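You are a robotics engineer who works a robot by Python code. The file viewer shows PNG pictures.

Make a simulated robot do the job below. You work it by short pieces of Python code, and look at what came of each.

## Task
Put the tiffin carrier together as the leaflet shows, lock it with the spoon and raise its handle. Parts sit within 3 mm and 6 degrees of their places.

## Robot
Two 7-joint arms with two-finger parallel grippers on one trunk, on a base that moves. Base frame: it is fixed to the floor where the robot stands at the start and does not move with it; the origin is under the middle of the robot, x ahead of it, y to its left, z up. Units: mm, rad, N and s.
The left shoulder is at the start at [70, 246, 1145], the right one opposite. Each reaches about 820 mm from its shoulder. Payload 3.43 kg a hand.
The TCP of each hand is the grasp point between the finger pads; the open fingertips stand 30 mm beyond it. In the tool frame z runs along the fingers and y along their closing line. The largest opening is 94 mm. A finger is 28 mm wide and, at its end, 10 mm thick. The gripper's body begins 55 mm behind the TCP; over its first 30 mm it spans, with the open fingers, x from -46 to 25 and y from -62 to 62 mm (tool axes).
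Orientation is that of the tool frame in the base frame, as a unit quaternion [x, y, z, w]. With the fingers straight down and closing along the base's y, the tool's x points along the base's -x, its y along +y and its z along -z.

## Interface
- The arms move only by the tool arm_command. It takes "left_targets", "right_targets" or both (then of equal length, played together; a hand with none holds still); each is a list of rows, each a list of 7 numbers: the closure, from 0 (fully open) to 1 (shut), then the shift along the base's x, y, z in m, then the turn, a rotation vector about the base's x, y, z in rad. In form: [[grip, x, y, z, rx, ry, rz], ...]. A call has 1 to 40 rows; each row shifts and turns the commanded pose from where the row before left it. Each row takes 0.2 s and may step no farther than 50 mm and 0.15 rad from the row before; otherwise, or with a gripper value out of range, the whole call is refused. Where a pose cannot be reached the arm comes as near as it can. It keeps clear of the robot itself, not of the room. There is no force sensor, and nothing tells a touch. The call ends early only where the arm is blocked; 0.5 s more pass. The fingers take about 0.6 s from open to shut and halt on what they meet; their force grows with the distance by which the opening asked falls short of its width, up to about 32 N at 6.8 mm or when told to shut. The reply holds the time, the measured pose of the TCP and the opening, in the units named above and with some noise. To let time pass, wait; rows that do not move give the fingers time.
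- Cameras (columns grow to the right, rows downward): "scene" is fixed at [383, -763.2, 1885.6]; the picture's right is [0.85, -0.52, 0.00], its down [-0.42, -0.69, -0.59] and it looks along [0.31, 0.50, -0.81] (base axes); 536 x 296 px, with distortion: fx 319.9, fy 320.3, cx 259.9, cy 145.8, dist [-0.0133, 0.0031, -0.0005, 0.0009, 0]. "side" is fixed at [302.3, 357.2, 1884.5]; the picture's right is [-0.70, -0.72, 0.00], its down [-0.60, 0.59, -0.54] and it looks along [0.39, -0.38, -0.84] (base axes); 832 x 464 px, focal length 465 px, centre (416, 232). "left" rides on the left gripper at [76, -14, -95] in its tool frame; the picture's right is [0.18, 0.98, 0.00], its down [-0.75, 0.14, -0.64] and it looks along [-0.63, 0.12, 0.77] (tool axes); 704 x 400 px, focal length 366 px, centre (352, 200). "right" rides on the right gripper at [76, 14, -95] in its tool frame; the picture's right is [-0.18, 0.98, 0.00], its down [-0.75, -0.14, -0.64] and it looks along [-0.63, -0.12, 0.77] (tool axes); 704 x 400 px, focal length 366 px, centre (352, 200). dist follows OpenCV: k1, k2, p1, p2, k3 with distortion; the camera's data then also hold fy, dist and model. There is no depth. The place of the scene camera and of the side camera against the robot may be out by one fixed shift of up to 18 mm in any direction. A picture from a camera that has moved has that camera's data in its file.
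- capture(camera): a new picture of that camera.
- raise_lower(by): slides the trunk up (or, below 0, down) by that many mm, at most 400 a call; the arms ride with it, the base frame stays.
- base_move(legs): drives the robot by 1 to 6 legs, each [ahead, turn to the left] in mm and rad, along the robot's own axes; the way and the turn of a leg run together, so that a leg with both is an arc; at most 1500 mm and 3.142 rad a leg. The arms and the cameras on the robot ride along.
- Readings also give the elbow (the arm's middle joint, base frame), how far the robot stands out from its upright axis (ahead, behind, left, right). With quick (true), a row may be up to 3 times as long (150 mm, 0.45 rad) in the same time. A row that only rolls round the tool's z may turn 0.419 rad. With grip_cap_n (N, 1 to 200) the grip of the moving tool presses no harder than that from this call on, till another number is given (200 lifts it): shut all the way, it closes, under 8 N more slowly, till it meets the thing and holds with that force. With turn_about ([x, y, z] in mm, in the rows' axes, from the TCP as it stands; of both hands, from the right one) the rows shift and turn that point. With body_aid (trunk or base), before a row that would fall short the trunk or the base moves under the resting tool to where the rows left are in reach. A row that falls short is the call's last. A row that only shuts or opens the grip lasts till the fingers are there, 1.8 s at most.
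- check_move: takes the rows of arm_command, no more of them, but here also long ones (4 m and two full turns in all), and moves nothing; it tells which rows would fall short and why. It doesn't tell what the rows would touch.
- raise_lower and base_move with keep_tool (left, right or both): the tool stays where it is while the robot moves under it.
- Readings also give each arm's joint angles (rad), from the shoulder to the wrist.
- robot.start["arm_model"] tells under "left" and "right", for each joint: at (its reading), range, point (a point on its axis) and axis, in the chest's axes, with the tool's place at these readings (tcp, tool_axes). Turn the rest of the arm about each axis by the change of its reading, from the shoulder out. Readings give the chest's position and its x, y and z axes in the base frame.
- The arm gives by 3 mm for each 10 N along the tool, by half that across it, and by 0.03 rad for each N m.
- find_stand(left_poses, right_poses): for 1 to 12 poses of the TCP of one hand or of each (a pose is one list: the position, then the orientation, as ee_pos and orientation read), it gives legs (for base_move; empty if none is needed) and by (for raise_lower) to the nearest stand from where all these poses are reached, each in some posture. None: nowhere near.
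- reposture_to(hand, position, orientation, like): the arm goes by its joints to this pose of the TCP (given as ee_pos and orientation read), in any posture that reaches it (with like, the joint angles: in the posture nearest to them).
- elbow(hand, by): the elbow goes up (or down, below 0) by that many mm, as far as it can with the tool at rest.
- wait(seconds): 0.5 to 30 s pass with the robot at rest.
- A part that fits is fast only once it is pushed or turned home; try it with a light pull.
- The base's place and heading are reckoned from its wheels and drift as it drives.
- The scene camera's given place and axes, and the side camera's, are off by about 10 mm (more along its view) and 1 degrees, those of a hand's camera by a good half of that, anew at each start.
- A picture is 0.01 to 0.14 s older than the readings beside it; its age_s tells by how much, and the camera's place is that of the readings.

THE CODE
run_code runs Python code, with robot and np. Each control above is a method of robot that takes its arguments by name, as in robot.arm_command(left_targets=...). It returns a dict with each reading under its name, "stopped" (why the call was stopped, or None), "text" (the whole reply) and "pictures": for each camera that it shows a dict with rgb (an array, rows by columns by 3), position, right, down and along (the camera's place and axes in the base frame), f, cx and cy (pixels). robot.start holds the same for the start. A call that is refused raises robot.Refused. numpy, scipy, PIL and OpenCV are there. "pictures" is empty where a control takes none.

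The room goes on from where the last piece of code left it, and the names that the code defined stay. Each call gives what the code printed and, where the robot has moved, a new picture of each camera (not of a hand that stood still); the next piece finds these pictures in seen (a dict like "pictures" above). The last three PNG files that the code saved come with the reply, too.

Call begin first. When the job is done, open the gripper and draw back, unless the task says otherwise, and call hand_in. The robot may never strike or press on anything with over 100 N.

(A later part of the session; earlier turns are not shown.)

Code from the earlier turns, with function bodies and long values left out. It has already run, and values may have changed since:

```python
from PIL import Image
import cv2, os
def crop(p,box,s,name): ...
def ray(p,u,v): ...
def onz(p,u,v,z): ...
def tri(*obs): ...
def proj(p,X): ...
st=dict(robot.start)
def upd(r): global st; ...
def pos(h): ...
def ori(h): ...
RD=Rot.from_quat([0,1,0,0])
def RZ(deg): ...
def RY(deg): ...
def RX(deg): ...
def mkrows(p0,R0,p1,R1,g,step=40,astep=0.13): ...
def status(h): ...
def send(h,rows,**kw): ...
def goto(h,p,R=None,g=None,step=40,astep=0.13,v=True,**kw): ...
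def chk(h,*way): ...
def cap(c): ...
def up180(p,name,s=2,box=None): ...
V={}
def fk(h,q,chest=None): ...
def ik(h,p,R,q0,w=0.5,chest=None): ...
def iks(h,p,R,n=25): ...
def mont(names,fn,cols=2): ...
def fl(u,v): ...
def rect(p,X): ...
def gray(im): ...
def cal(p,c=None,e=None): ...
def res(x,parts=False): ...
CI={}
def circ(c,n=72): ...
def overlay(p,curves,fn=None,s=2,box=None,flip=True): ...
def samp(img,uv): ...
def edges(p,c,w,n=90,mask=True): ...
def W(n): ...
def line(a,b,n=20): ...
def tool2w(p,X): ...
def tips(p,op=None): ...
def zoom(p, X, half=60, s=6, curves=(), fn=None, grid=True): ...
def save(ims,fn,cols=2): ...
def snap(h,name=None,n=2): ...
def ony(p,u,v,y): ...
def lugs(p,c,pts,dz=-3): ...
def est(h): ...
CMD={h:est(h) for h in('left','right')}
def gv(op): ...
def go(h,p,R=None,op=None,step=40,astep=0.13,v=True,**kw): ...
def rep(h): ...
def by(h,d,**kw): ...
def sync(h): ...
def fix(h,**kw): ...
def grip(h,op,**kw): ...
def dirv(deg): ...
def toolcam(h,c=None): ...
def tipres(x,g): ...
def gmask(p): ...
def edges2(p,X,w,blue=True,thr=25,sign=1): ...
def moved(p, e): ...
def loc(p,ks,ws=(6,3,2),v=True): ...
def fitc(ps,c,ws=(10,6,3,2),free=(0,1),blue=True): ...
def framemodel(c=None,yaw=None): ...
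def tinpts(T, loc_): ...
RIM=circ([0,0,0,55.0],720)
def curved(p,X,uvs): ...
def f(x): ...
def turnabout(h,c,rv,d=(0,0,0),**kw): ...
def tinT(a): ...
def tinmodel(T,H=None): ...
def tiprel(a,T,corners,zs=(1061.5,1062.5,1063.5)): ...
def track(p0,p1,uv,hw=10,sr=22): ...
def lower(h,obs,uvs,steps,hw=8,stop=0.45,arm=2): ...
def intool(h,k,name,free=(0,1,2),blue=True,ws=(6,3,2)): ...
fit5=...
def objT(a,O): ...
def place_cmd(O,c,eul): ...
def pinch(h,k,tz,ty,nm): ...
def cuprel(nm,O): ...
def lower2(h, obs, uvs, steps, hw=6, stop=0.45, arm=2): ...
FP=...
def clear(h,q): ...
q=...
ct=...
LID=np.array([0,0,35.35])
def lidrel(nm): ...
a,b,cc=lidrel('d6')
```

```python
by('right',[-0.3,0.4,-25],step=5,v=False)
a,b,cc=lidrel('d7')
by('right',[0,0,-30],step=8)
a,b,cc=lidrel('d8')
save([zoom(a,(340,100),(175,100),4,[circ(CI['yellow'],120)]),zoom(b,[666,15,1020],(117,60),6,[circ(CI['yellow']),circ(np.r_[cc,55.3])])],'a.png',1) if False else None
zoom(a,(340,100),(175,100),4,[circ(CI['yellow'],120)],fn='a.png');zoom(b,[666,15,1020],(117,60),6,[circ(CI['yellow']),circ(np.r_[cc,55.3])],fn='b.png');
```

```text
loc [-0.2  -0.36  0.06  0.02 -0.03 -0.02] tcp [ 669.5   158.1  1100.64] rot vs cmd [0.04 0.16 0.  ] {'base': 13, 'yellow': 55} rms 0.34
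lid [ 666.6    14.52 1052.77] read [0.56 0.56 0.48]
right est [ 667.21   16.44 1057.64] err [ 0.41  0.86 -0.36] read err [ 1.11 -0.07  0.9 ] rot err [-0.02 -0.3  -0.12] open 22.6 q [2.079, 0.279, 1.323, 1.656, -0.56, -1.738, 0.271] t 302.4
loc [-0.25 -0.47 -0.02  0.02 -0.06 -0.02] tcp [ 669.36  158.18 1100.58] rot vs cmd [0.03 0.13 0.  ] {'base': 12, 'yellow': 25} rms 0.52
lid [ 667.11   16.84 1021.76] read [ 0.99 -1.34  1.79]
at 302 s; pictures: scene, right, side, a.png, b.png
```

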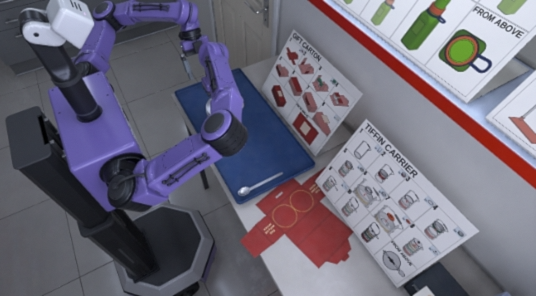

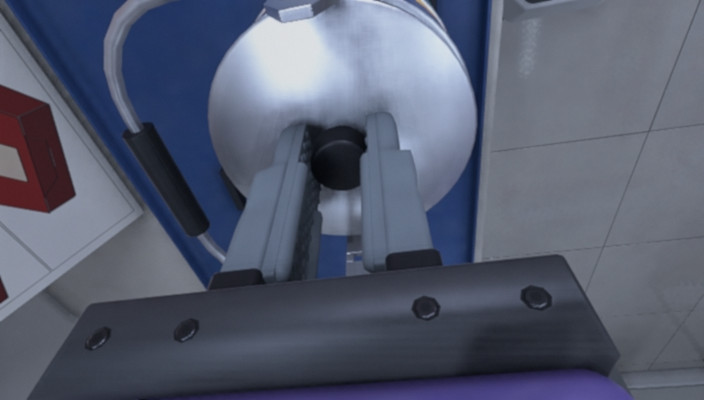

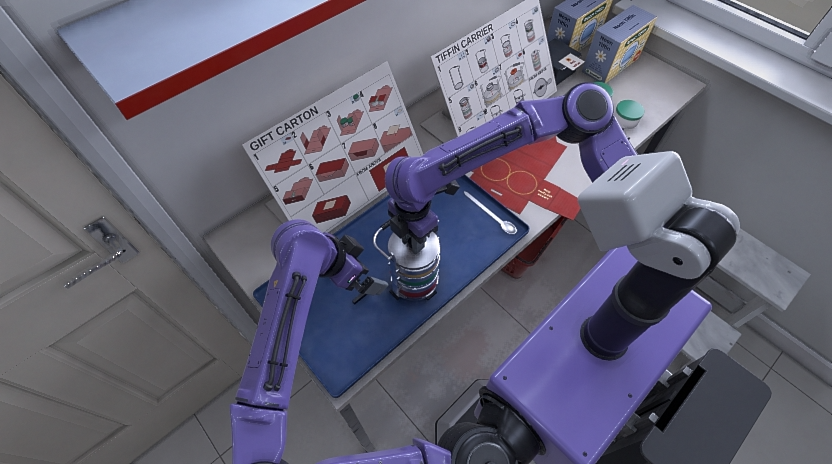

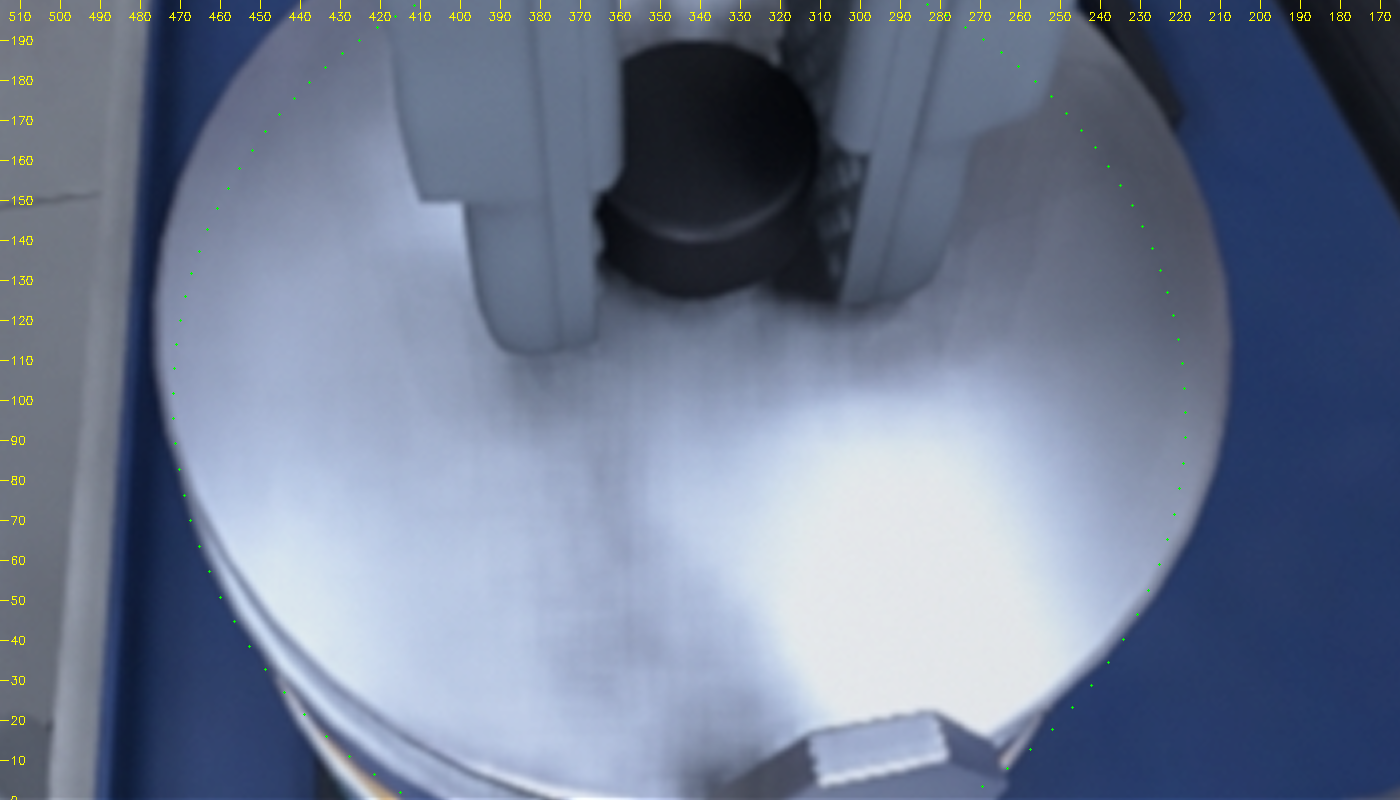

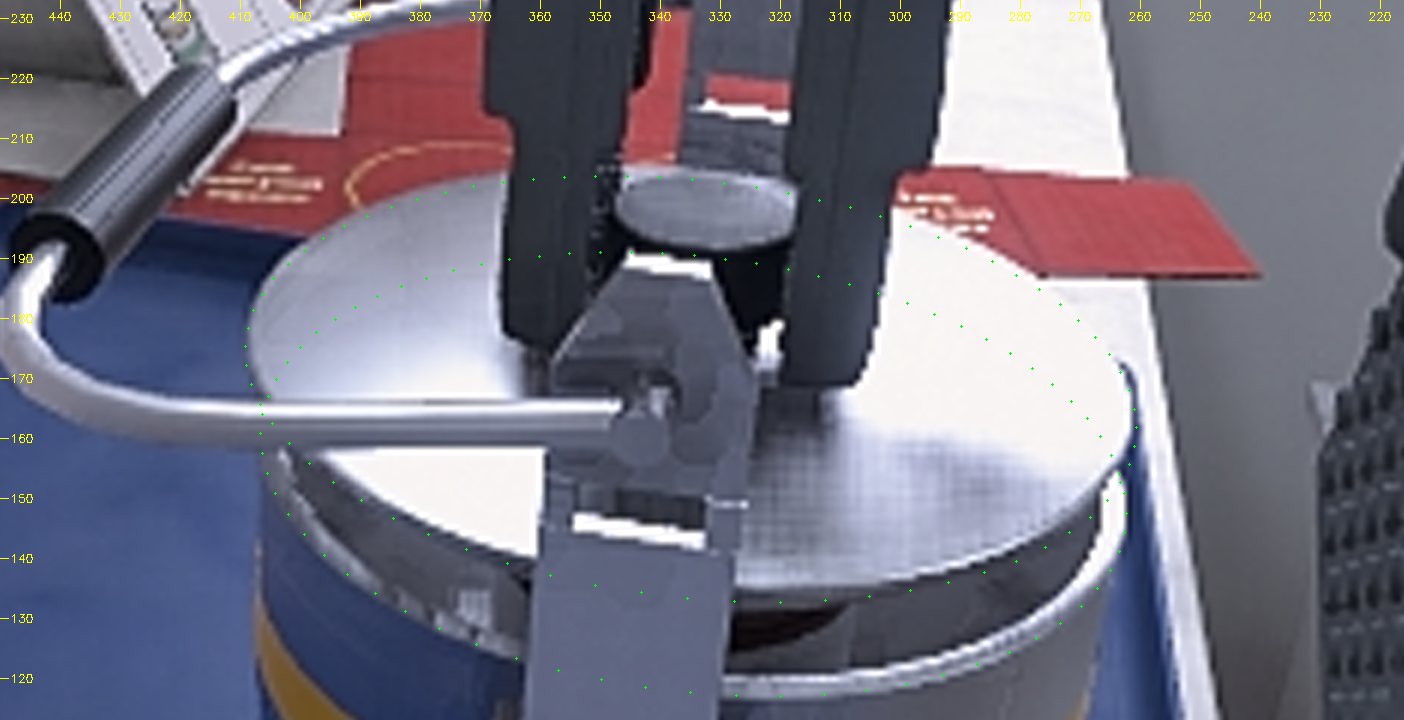

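```python
by('right',[-1.2,-0.5,0])
print(pos('right'),CMD['right'])
```

```text
right est [ 665.4    14.54 1058.  ] err [-0.19 -0.53  0.  ] read err [-0.79 -1.67  0.8 ] rot err [-0.02 -0.19 -0.13] open 22.6 q [2.079, 0.281, 1.321, 1.662, -0.562, -1.735, 0.272] t 303.0
[ 664.8   13.4 1058.8] (array([ 665.59,   15.07, 1058.  ]), Rotation.from_matrix(array([[-0.02, -1.  ,  0.  ],
                            [-1.  ,  0.02,  0.  ],
                            [-0.  ,  0.  , -1.  ]])))
at 303 s; pictures: scene, side
```

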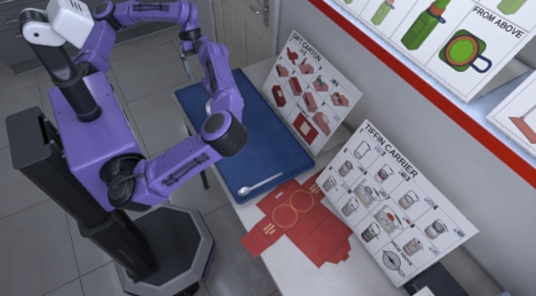

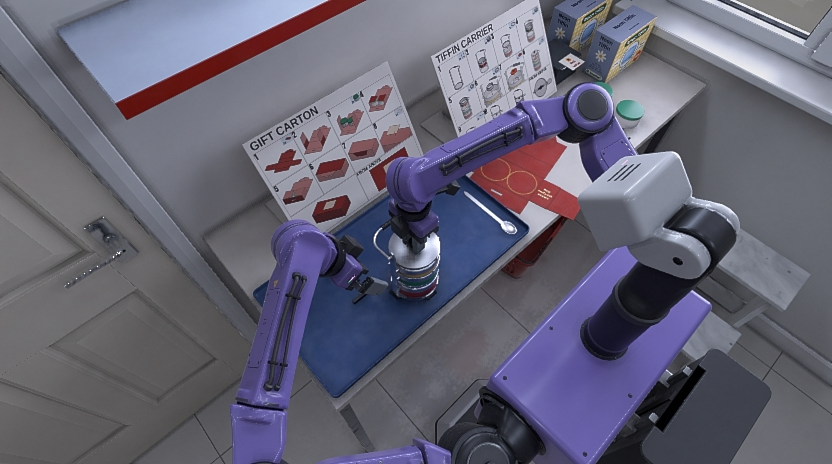

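```python
a,b,cc=lidrel('ld5')
print(CI['yellow'])
zoom(b,(332,230),(170,130),3,fn='a.png')
zoom(a,(352,230),(300,170),2,fn='b.png')
```

```text
loc [-0.16 -0.37  0.03  0.02 -0.02 -0.01] tcp [ 669.43  158.18 1100.63] rot vs cmd [0.03 0.17 0.  ] {'base': 13, 'yellow': 30} rms 0.39
lid [ 665.76   15.04 1022.31] read [-0.86 -1.63  1.14]
[ 665.7   15.  1008.7   55.1]
at 303 s; pictures: a.png, b.png
```

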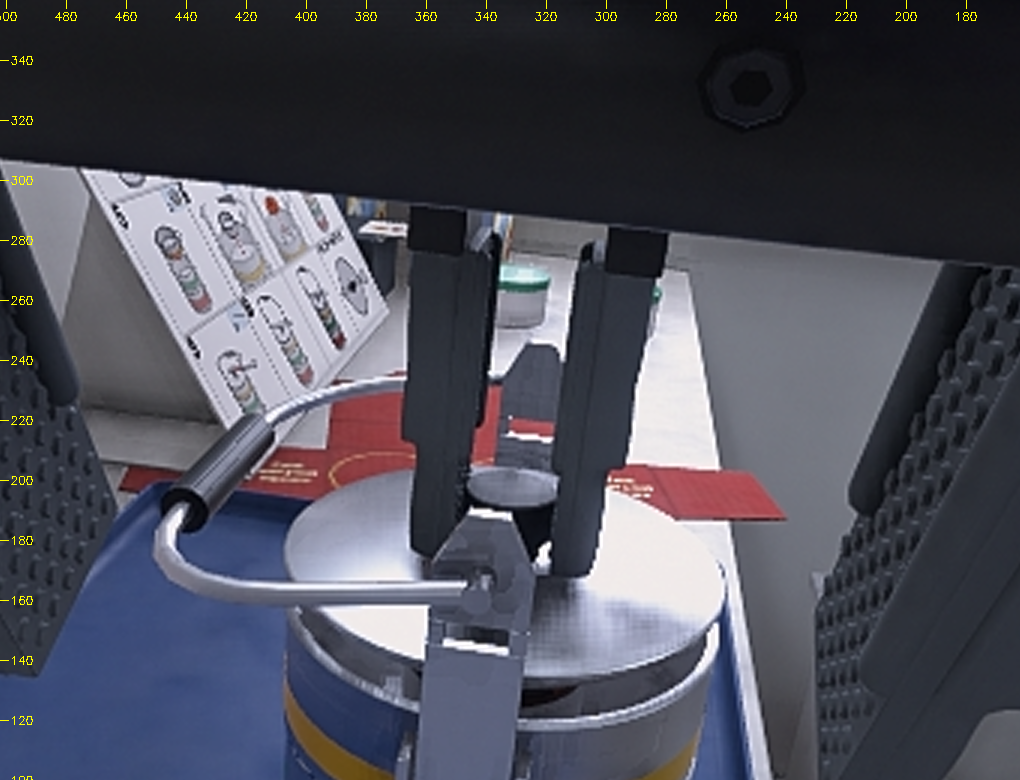

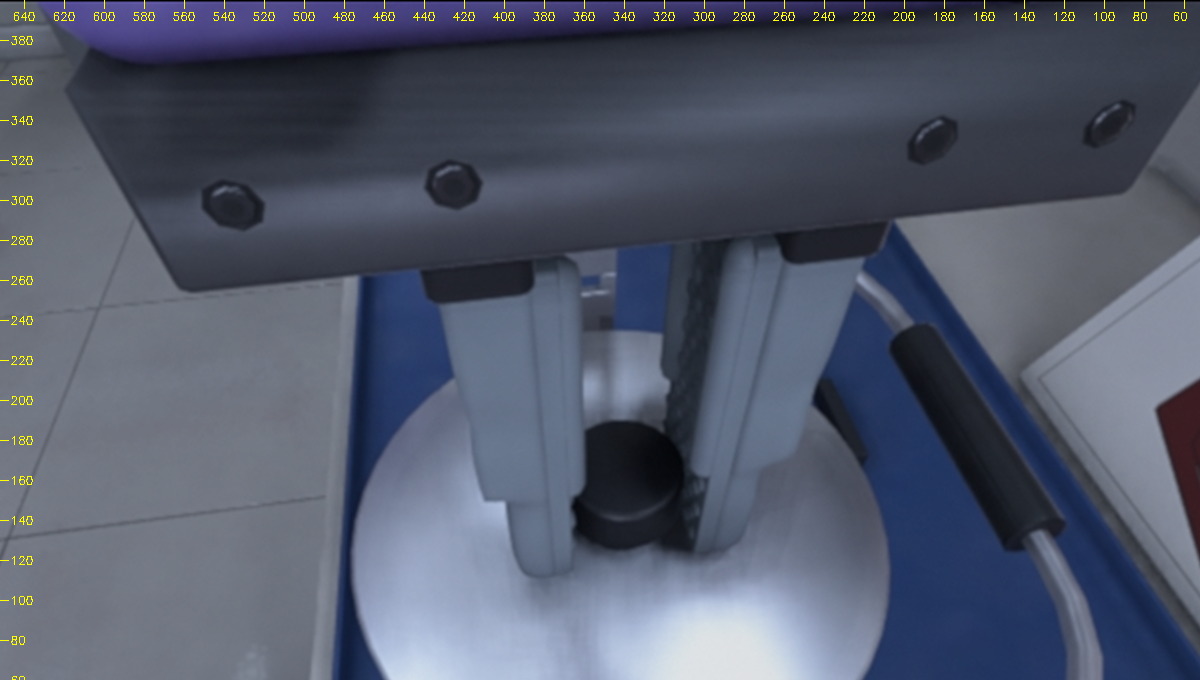

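```python
p1=lower('right','left',[(366,214),(308,169),(298,203)],[2,2,1.5],hw=6)
a,b,cc=lidrel('ld6')
zoom(b,(335,165),(90,70),6,fn='a.png')
```

```text
2 cmd z 1056.0 read z 1056.5 [[0.1, -1.3], [-0.0, -1.1], [-0.1, -0.1]] rate [0.64 0.55 0.03]
4 cmd z 1054.0 read z 1054.1 [[0.8, -4.3], [0.8, -4.3], [-0.1, -0.1]] rate [ 1.49  1.59 -0.  ]
5.5 cmd z 1052.5 read z 1051.7 [[0.7, -7.2], [1.0, -7.0], [1.0, -7.3]] rate [1.99 1.82 4.8 ]
loc [-0.17 -0.35 -0.07  0.   -0.01 -0.01] tcp [ 669.43  158.11 1100.5 ] rot vs cmd [0.03 0.17 0.  ] {'base': 11, 'yellow': 30} rms 0.55
lid [ 665.68   15.22 1016.38] read [ 0.35 -0.21 -0.03]
at 305 s; pictures: scene, right, side, a.png
```

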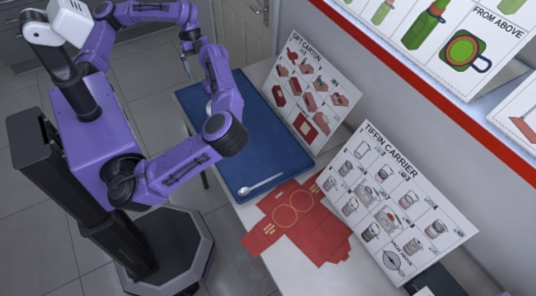

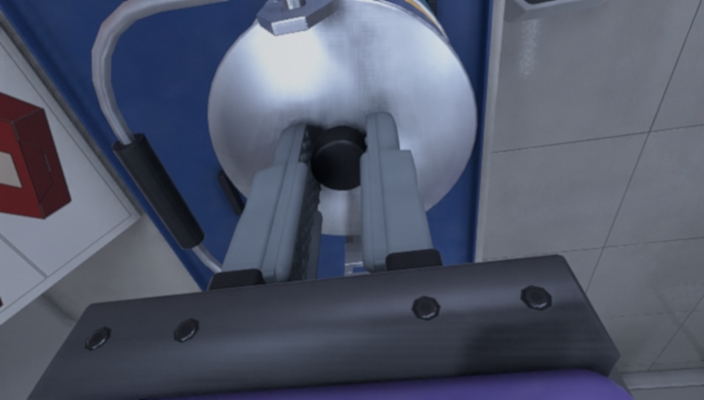

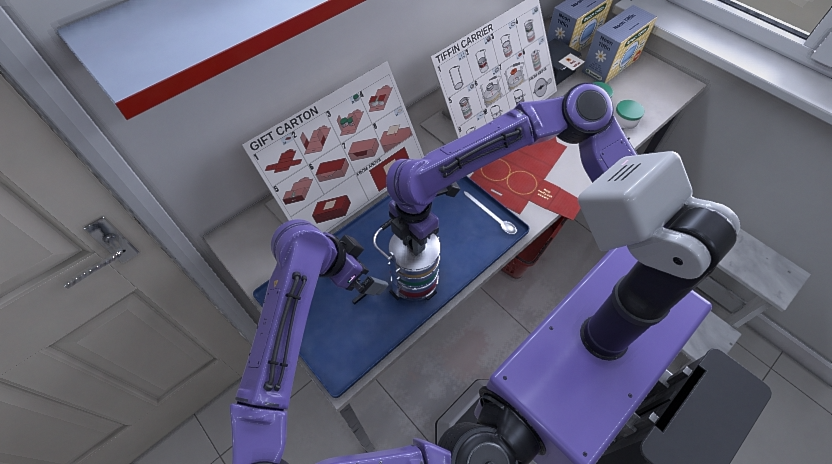

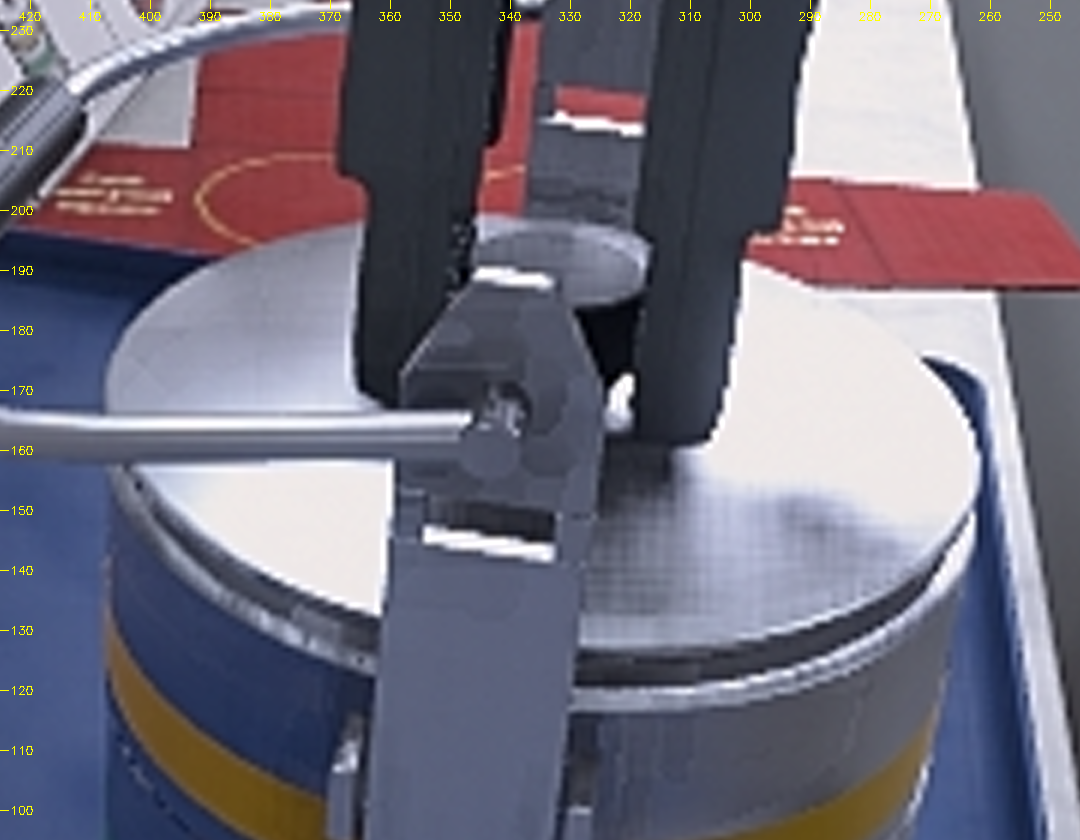

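```python
p1=lower('right','left',[(367,206),(308,162),(298,197)],[1.5,1.5,1,1,1,1,1,1],hw=5)
a,b,cc=lidrel('ld7')
zoom(b,(335,165),(90,70),6,fn='a.png')
```

```text
1.5 cmd z 1051.0 read z 1051.5 [[-1.5, -1.8], [-1.1, -2.1], [-1.1, -2.3]] rate [1.2  1.4  1.51]
3.0 cmd z 1049.5 read z 1050.2 [[-0.2, -3.4], [-0.2, -3.3], [-0.1, -3.2]] rate [1.08 0.81 0.6 ]
4.0 cmd z 1048.5 read z 1048.9 [[-1.0, -4.8], [-1.0, -4.1], [-0.8, -3.6]] rate [1.37 0.74 0.48]
5.0 cmd z 1047.5 read z 1047.5 [[-0.4, -5.7], [0.0, -5.7], [0.6, -8.5]] rate [0.87 1.69 4.83]
6.0 cmd z 1046.5 read z 1047.4 [[-0.4, -5.9], [-0.0, -6.0], [0.4, -8.2]] rate [ 0.22  0.23 -0.23]
contact
loc [-0.58 -2.93 -2.26  0.39 -0.1  -0.04] tcp [ 668.92  155.62 1098.33] rot vs cmd [ 0.41  0.08 -0.02] {'base': 14, 'yellow': 42} rms 0.75
lid [ 664.51   16.45 1012.32] read [ 0.58 -0.61 -0.27]
at 308 s; pictures: scene, right, side, a.png
```

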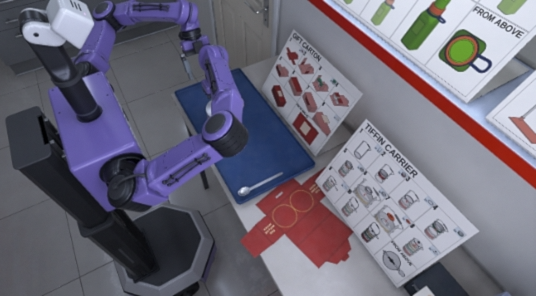

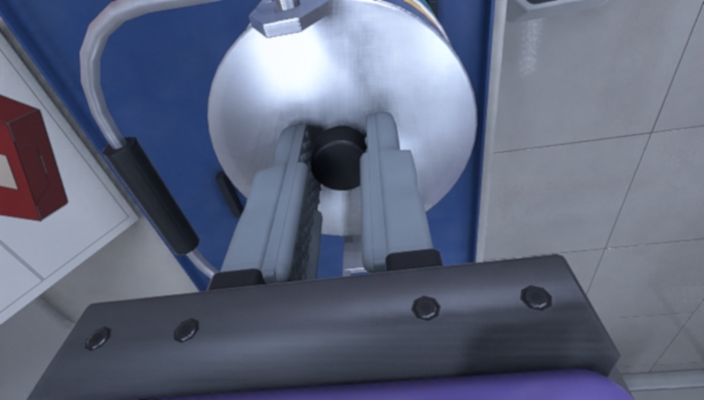

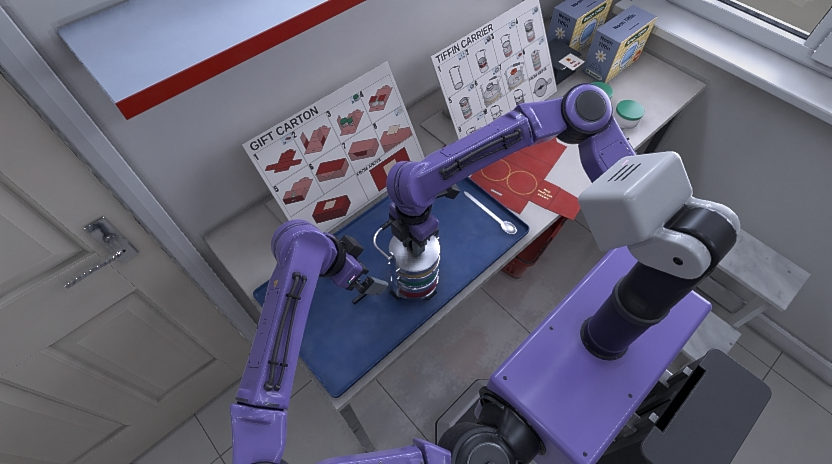

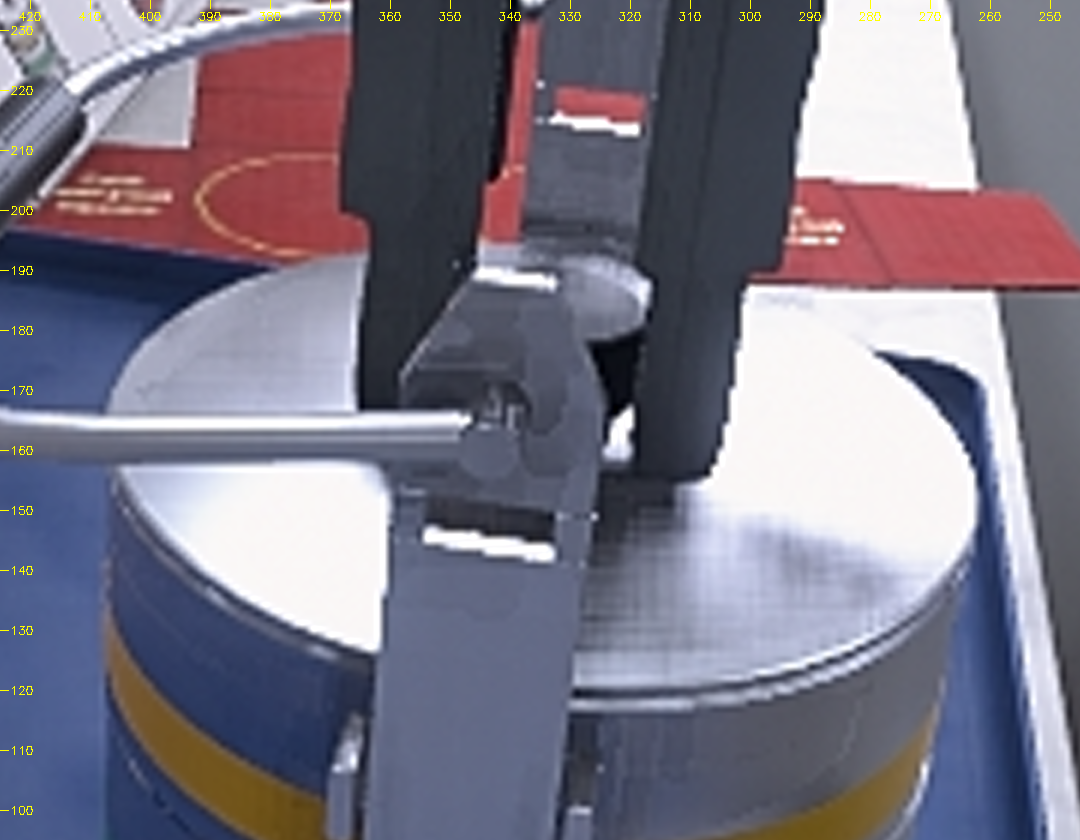

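```python
p1=lower('right','left',[(367,200),(308,156),(298,191)],[0.8,0.8],hw=5)
b=snap('left');zoom(b,(335,165),(90,70),6,fn='a.png')
```

```text
0.8 cmd z 1045.7 read z 1047.4 [[0.0, 0.1], [-0.1, 0.5], [0.2, -0.0]] rate [-0.12 -0.67  0.04]
1.6 cmd z 1044.9 read z 1047.3 [[0.9, 0.0], [0.9, -0.1], [0.9, -0.1]] rate [0.1  0.8  0.08]
at 308 s; pictures: scene, side, a.png
```

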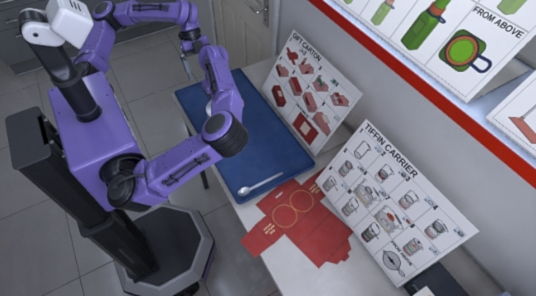

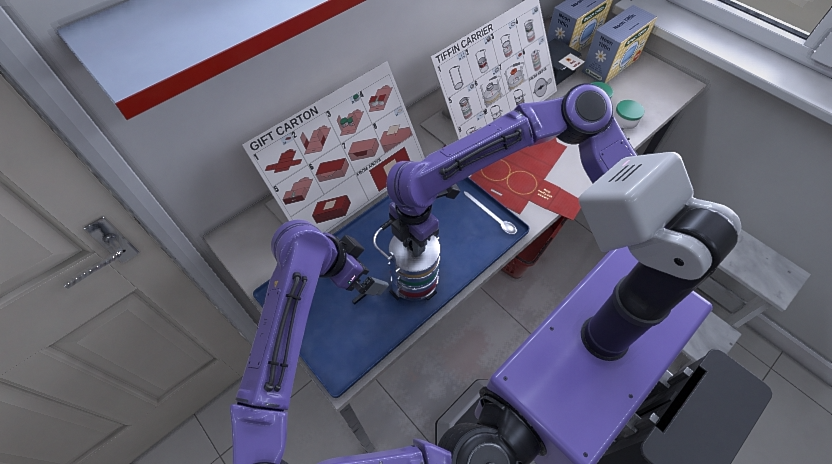

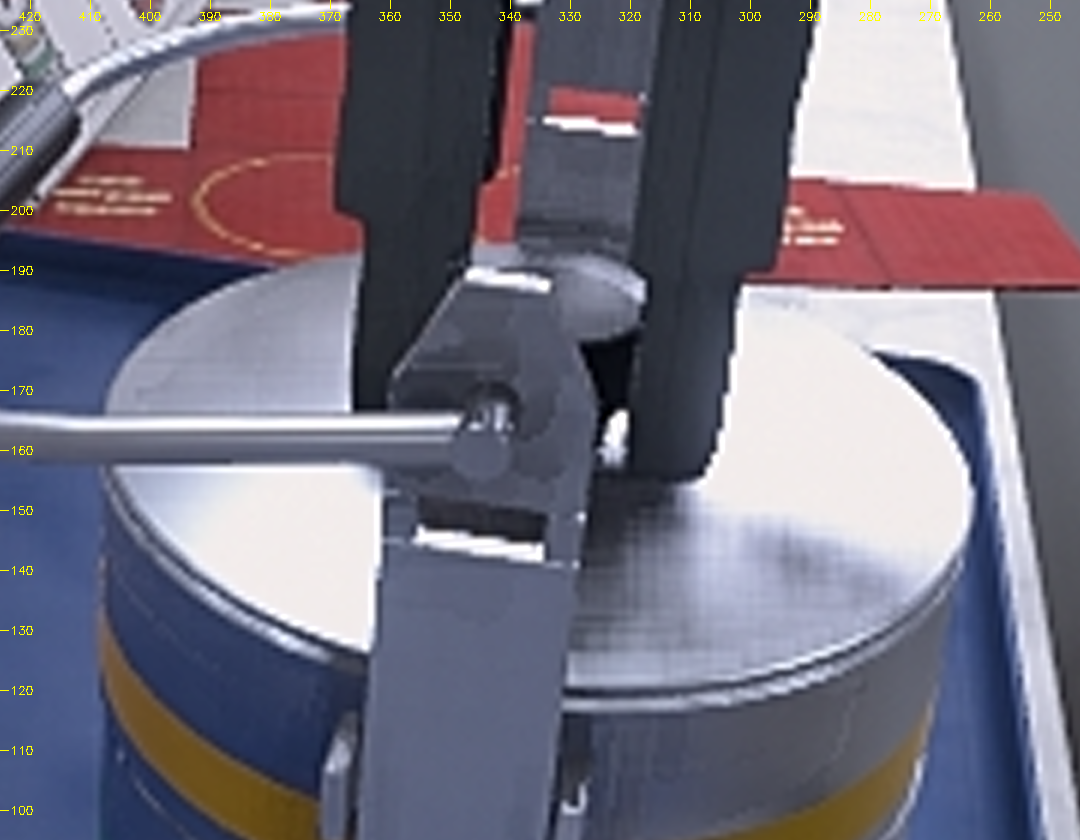

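```python
by('right',[0,0,2],step=4)
grip('right',42)
by('right',[0,0,25],step=10)
by('right',[0,0,45],step=20)
b=snap('left','e1');a=snap('right','e1r')
zoom(b,(335,165),(90,70),6,fn='a.png')
```

```text
right est [ 664.56   15.89 1047.6 ] err [-1.03  0.82  0.7 ] read err [-0.69  0.43  0.5 ] rot err [ 0.06 -0.28 -0.13] open 22.6 q [2.066, 0.281, 1.309, 1.672, -0.588, -1.707, 0.265] t 308.9
right opening 42.6
right est [ 665.08   15.7  1072.27] err [-0.51  0.63  0.37] read err [-1.29  0.53 -0.1 ] rot err [ 0.05 -0.28 -0.13] open 42.6 q [2.098, 0.281, 1.337, 1.646, -0.527, -1.768, 0.278] t 311.1
right est [ 665.83   15.48 1117.07] err [0.23 0.41 0.17] read err [0.01 0.03 0.3 ] rot err [ 0.12 -0.33 -0.23] open 42.6 q [2.171, 0.269, 1.365, 1.58, -0.403, -1.871, 0.29] t 312.2
at 312 s; pictures: scene, right, side, a.png
```

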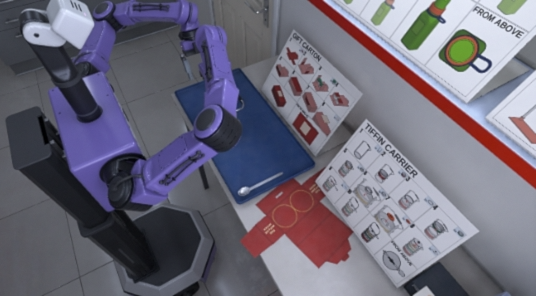

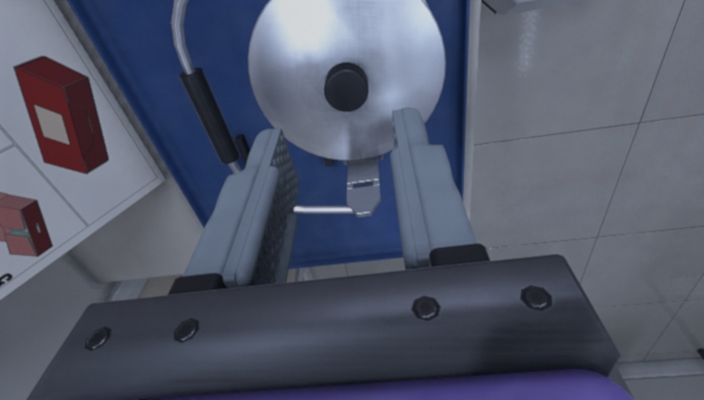

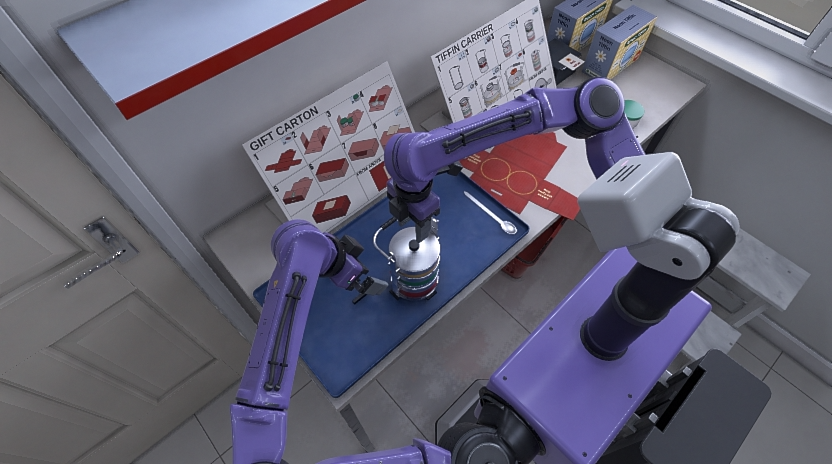

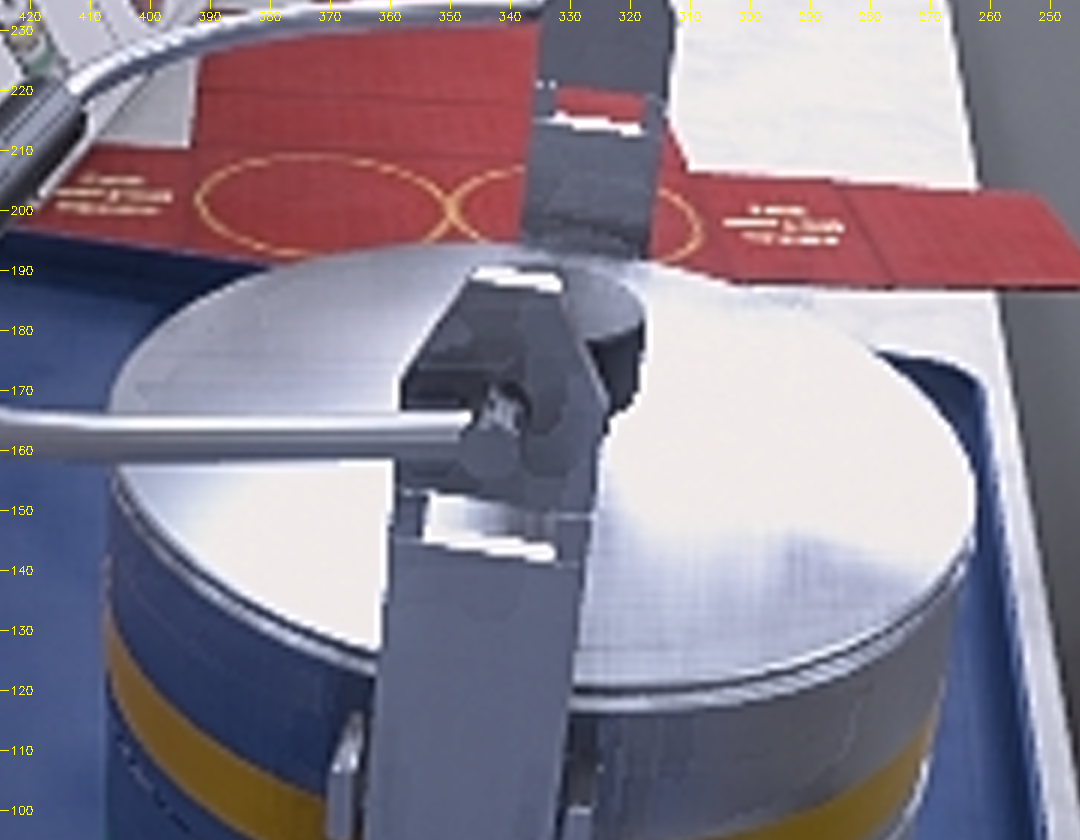

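```python
print(CI)
go('right',[665,-60,1135],op=94)
go('right',[663,-110,1105],RZ(88)*RY(-30)*RD)
a=snap('right','e2');Image.fromarray(a['rgb'][::-1,::-1]).resize((1408,800),Image.BICUBIC).save('a.png')
```

```text
{'red': array([666.2 ,  15.3 , 921.75,  55.1 ]), 'green': array([665.73,  14.83, 973.46,  55.1 ]), 'yellow': array([ 665.7,   15. , 1008.7,   55.1]), 'plate': array([667.04,  13.78, 932.95,  55.2 ]), 'lid': array([826.24,  15.58, 869.63,  55.33]), 'cap': array([ 848.66, -132.42,  868.43,   24.44]), 'cup': array([665.7,  15. , 992.2,  24. ]), 'base': array([666.9 ,  15.02, 871.71,  57.35])}
right est [ 667.11  -60.89 1137.09] err [ 2.11 -0.89  2.09] read err [ 2.  -1.1  2.4] rot err [ 0.13 -0.37 -0.14] open 94.1 q [2.227, 0.497, 1.34, 1.717, -0.367, -1.941, 0.241] t 313.5
right est [ 662.42 -111.37 1103.37] err [-0.58 -1.37 -1.63] read err [-0.2 -1.3 -1.2] rot err [-0.01 -0.27 -0.13] open 94.1 q [1.969, 0.995, 1.494, 2.002, -0.576, -1.489, -0.105] t 315.1
at 315 s; pictures: scene, right, side, a.png
```

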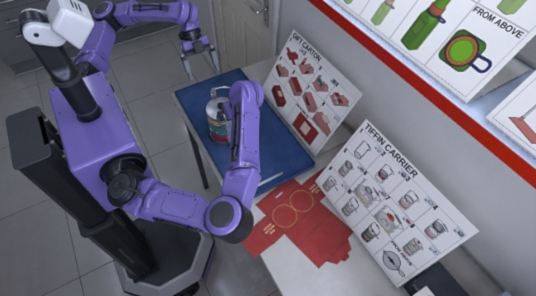

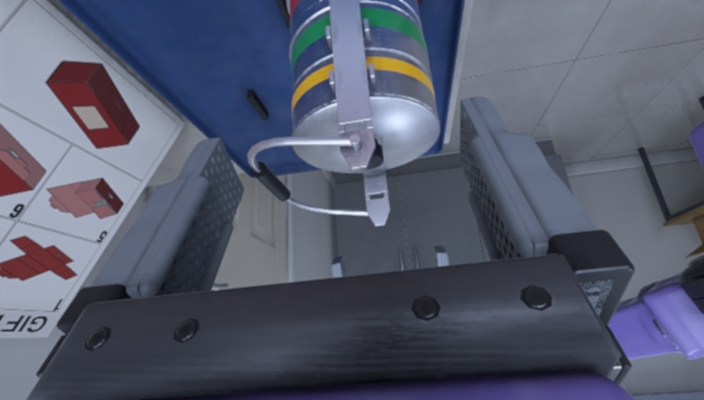

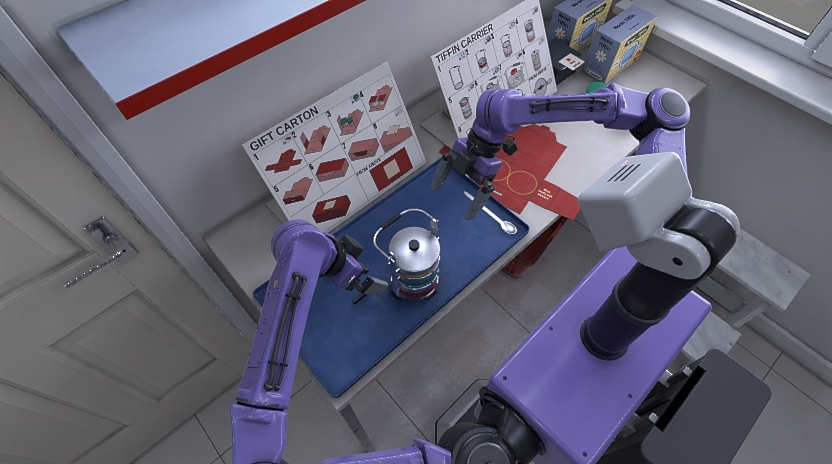

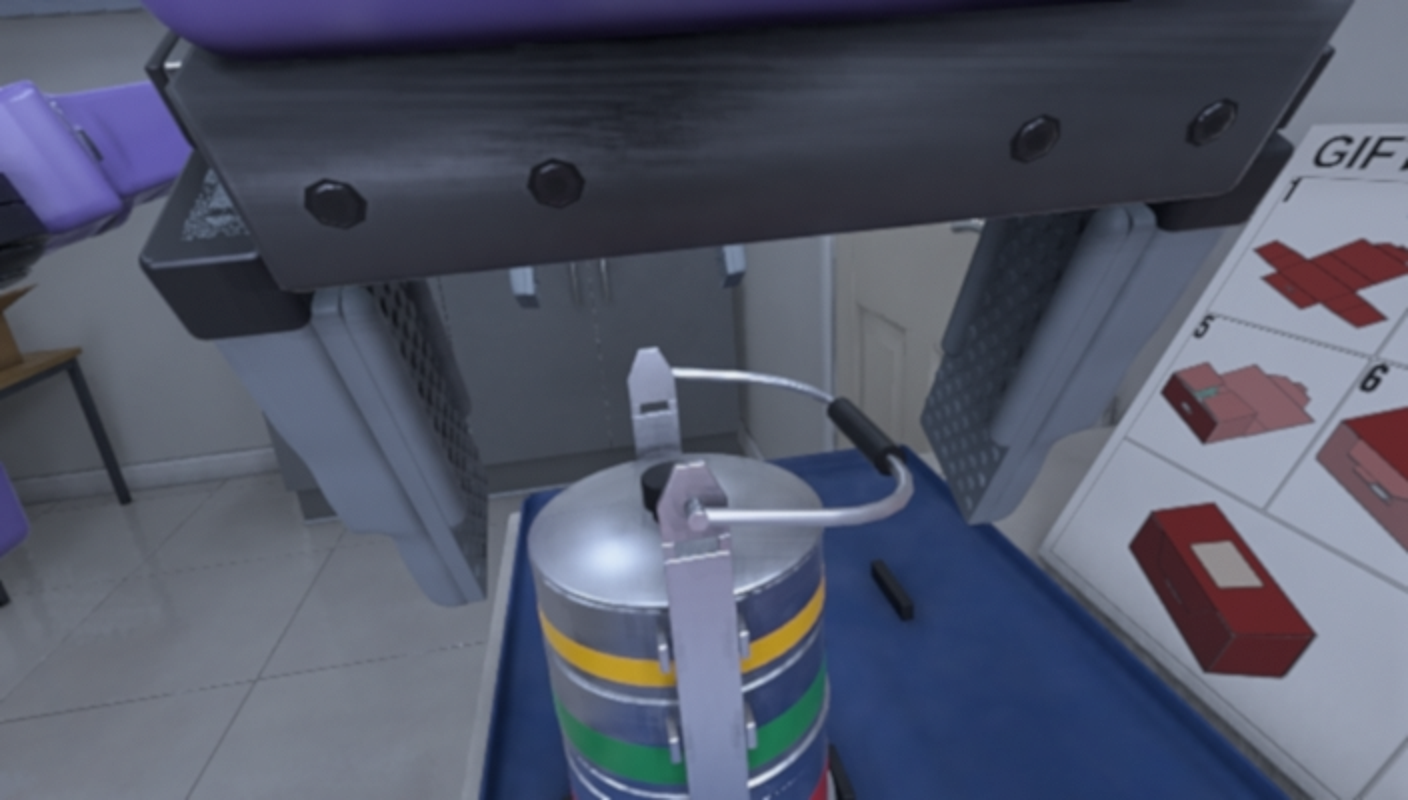

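```python
a=W('e2')
X=onz(a,258,103,866);print(X, onz(a,252,92,866), onz(a,265,116,866))
print(list(V.keys()))
ims=[];nms=[]
for k in V:
    try:
        p=W(k);u,v=proj(p,X)
        if 30<u<674 and 30<v<260 and (X-p['position'])@p['along']>50:
            im=zoom(p,X,(50,40),3,grid=False);cv2.putText(im,k,(5,20),0,.7,(255,255,0),2);ims.append(im);nms.append(k)
    except Exception as e: pass
print(nms)
save(ims[:8]+ims[-12:],'a.png',5)
```

```text
[808.09 134.87 866.  ] [805.61 112.65 866.  ] [811.46 163.99 866.  ]
['r1', 'r2', 'l1', 'l2', 'r3', 'l3', 'l4', 'l5', 'l6', 'l7', 'l8', 'l9', 'r4', 'r5', 'r6', 'r7', 'r8', 'r9', 'l10', 'r10', 'l11', 'r11', 'l11b', 'r11b', 'g1', 'g2', 'g3', 'g4', 'g5', 'g6', 'g7', 'h1', 'h1r', 'h2', 'h2r', 'h3', 'h3r', 'h4', 'h4r', 'h5', 'h5r', 'h6', 'h6r', 'h7', 'h7r', 'h8r', 'h8', 'h9r', 'h9', 'h10', 'k1r', 'p1', 'p2', 'p3', 'p4', 'p5', 'p6', 'p6l', 'p7', 'p7l', 'p8', 'p9', 'p9l', 'p10', 'p11l', 'p11', 'p12', 'g10', 'g11', 'g12', 'g13', 'g14', 'g14r', 'g15', 'g15r', 'g16', 'g16r', 'g17', 'g17r', 'g18', 'g18r', 'g19', 'k2r', 'k2', 'y0', 'y1', 'y2', 'y3', 'y4', 'y4l', 'y5', 'y5l', 'y6', 'y6l', 'y7', 'y7l', 'y8', 'k3l', 'k3r', 'c1', 'c2', 'c3', 'c4', 'c5', 'c6', 'c6r', 'c7', 'c8', 'o1', 'o2', 'o3', 'o4', 'o4l', 'o5', 'o5l', 'o6', 'o7', 'd0', 'd0l', 'd1', 'd1l', 'd2', 'd3', 'd4', 'd5', 'd5l', 'd6', 'd6l', 'd7', 'd7l', 'd8', 'd8l', 'ld5', 'ld5l', 'ld6', 'ld6l', 'ld7', 'ld7l', 'e1', 'e1r', 'e2']
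['l1', 'l2', 'l3', 'l4', 'l5', 'l9', 'r4', 'r5', 'r6', 'r7', 'r9', 'r10', 'r11', 'r11b', 'g1', 'g2', 'g3', 'g4', 'g5', 'g7', 'h1r', 'h2r', 'h3r', 'h4r', 'h5r', 'h6r', 'h7r', 'h8r', 'h9r', 'k1r', 'p6', 'p7', 'p8', 'p9', 'p11', 'p12', 'g10', 'g11', 'g12', 'g14r', 'g15r', 'g16r', 'g17r', 'g18r', 'k2r', 'y3', 'y4', 'y5', 'y6', 'y7', 'y8', 'k3r', 'c6r', 'o4', 'o5', 'o6', 'o7', 'd0', 'd1', 'd5', 'd6', 'd7', 'd8', 'ld5', 'ld6', 'ld7', 'e1r', 'e2']
at 315 s; pictures: a.png
```

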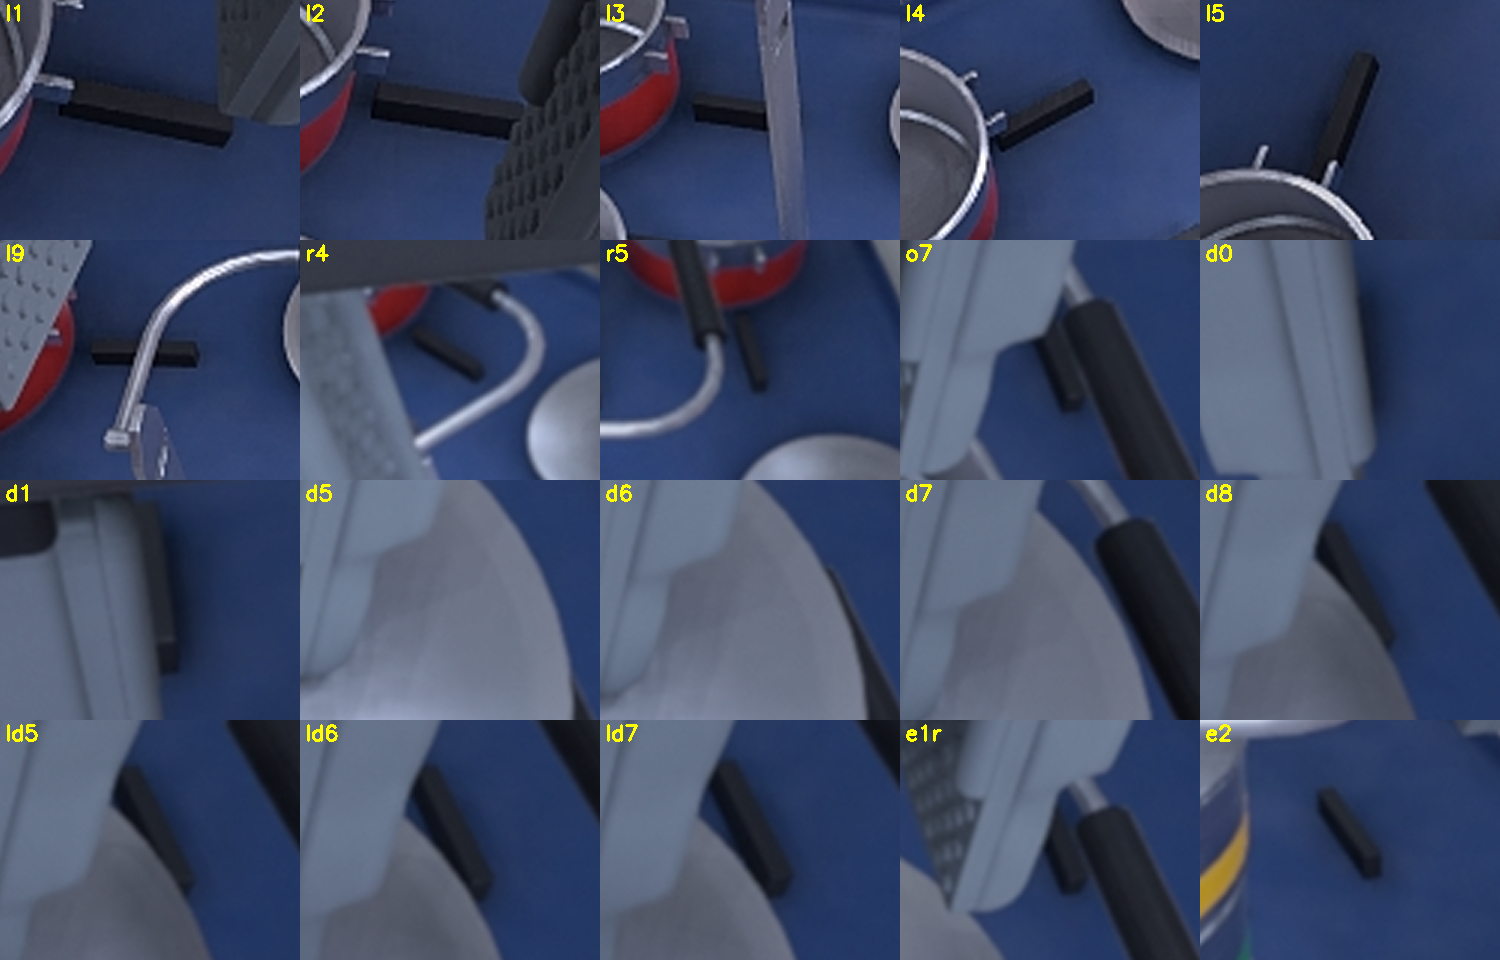

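```python
a=W('e2');b=snap('left','e2l')
print(a['tcp'],b['tcp'])
c=fitc([a,b],[665.7,15,1011.5,55.3],ws=(3,2),free=(0,1,2),blue=False)
save([zoom(a,[665,-45,1036],(25,25),12),zoom(a,[667.5,74,1036],(25,25),12),zoom(b,[665,-43,1036],(25,25),12),zoom(b,[667.5,76,1036],(25,25),12)],'a.png',2)
```

```text
[ 662.25 -111.4  1103.19] [ 668.85  156.7  1101.03]
fit [ 665.24   14.4  1012.9    55.3 ] [93, 84] 0.56
at 315 s; pictures: a.png
```

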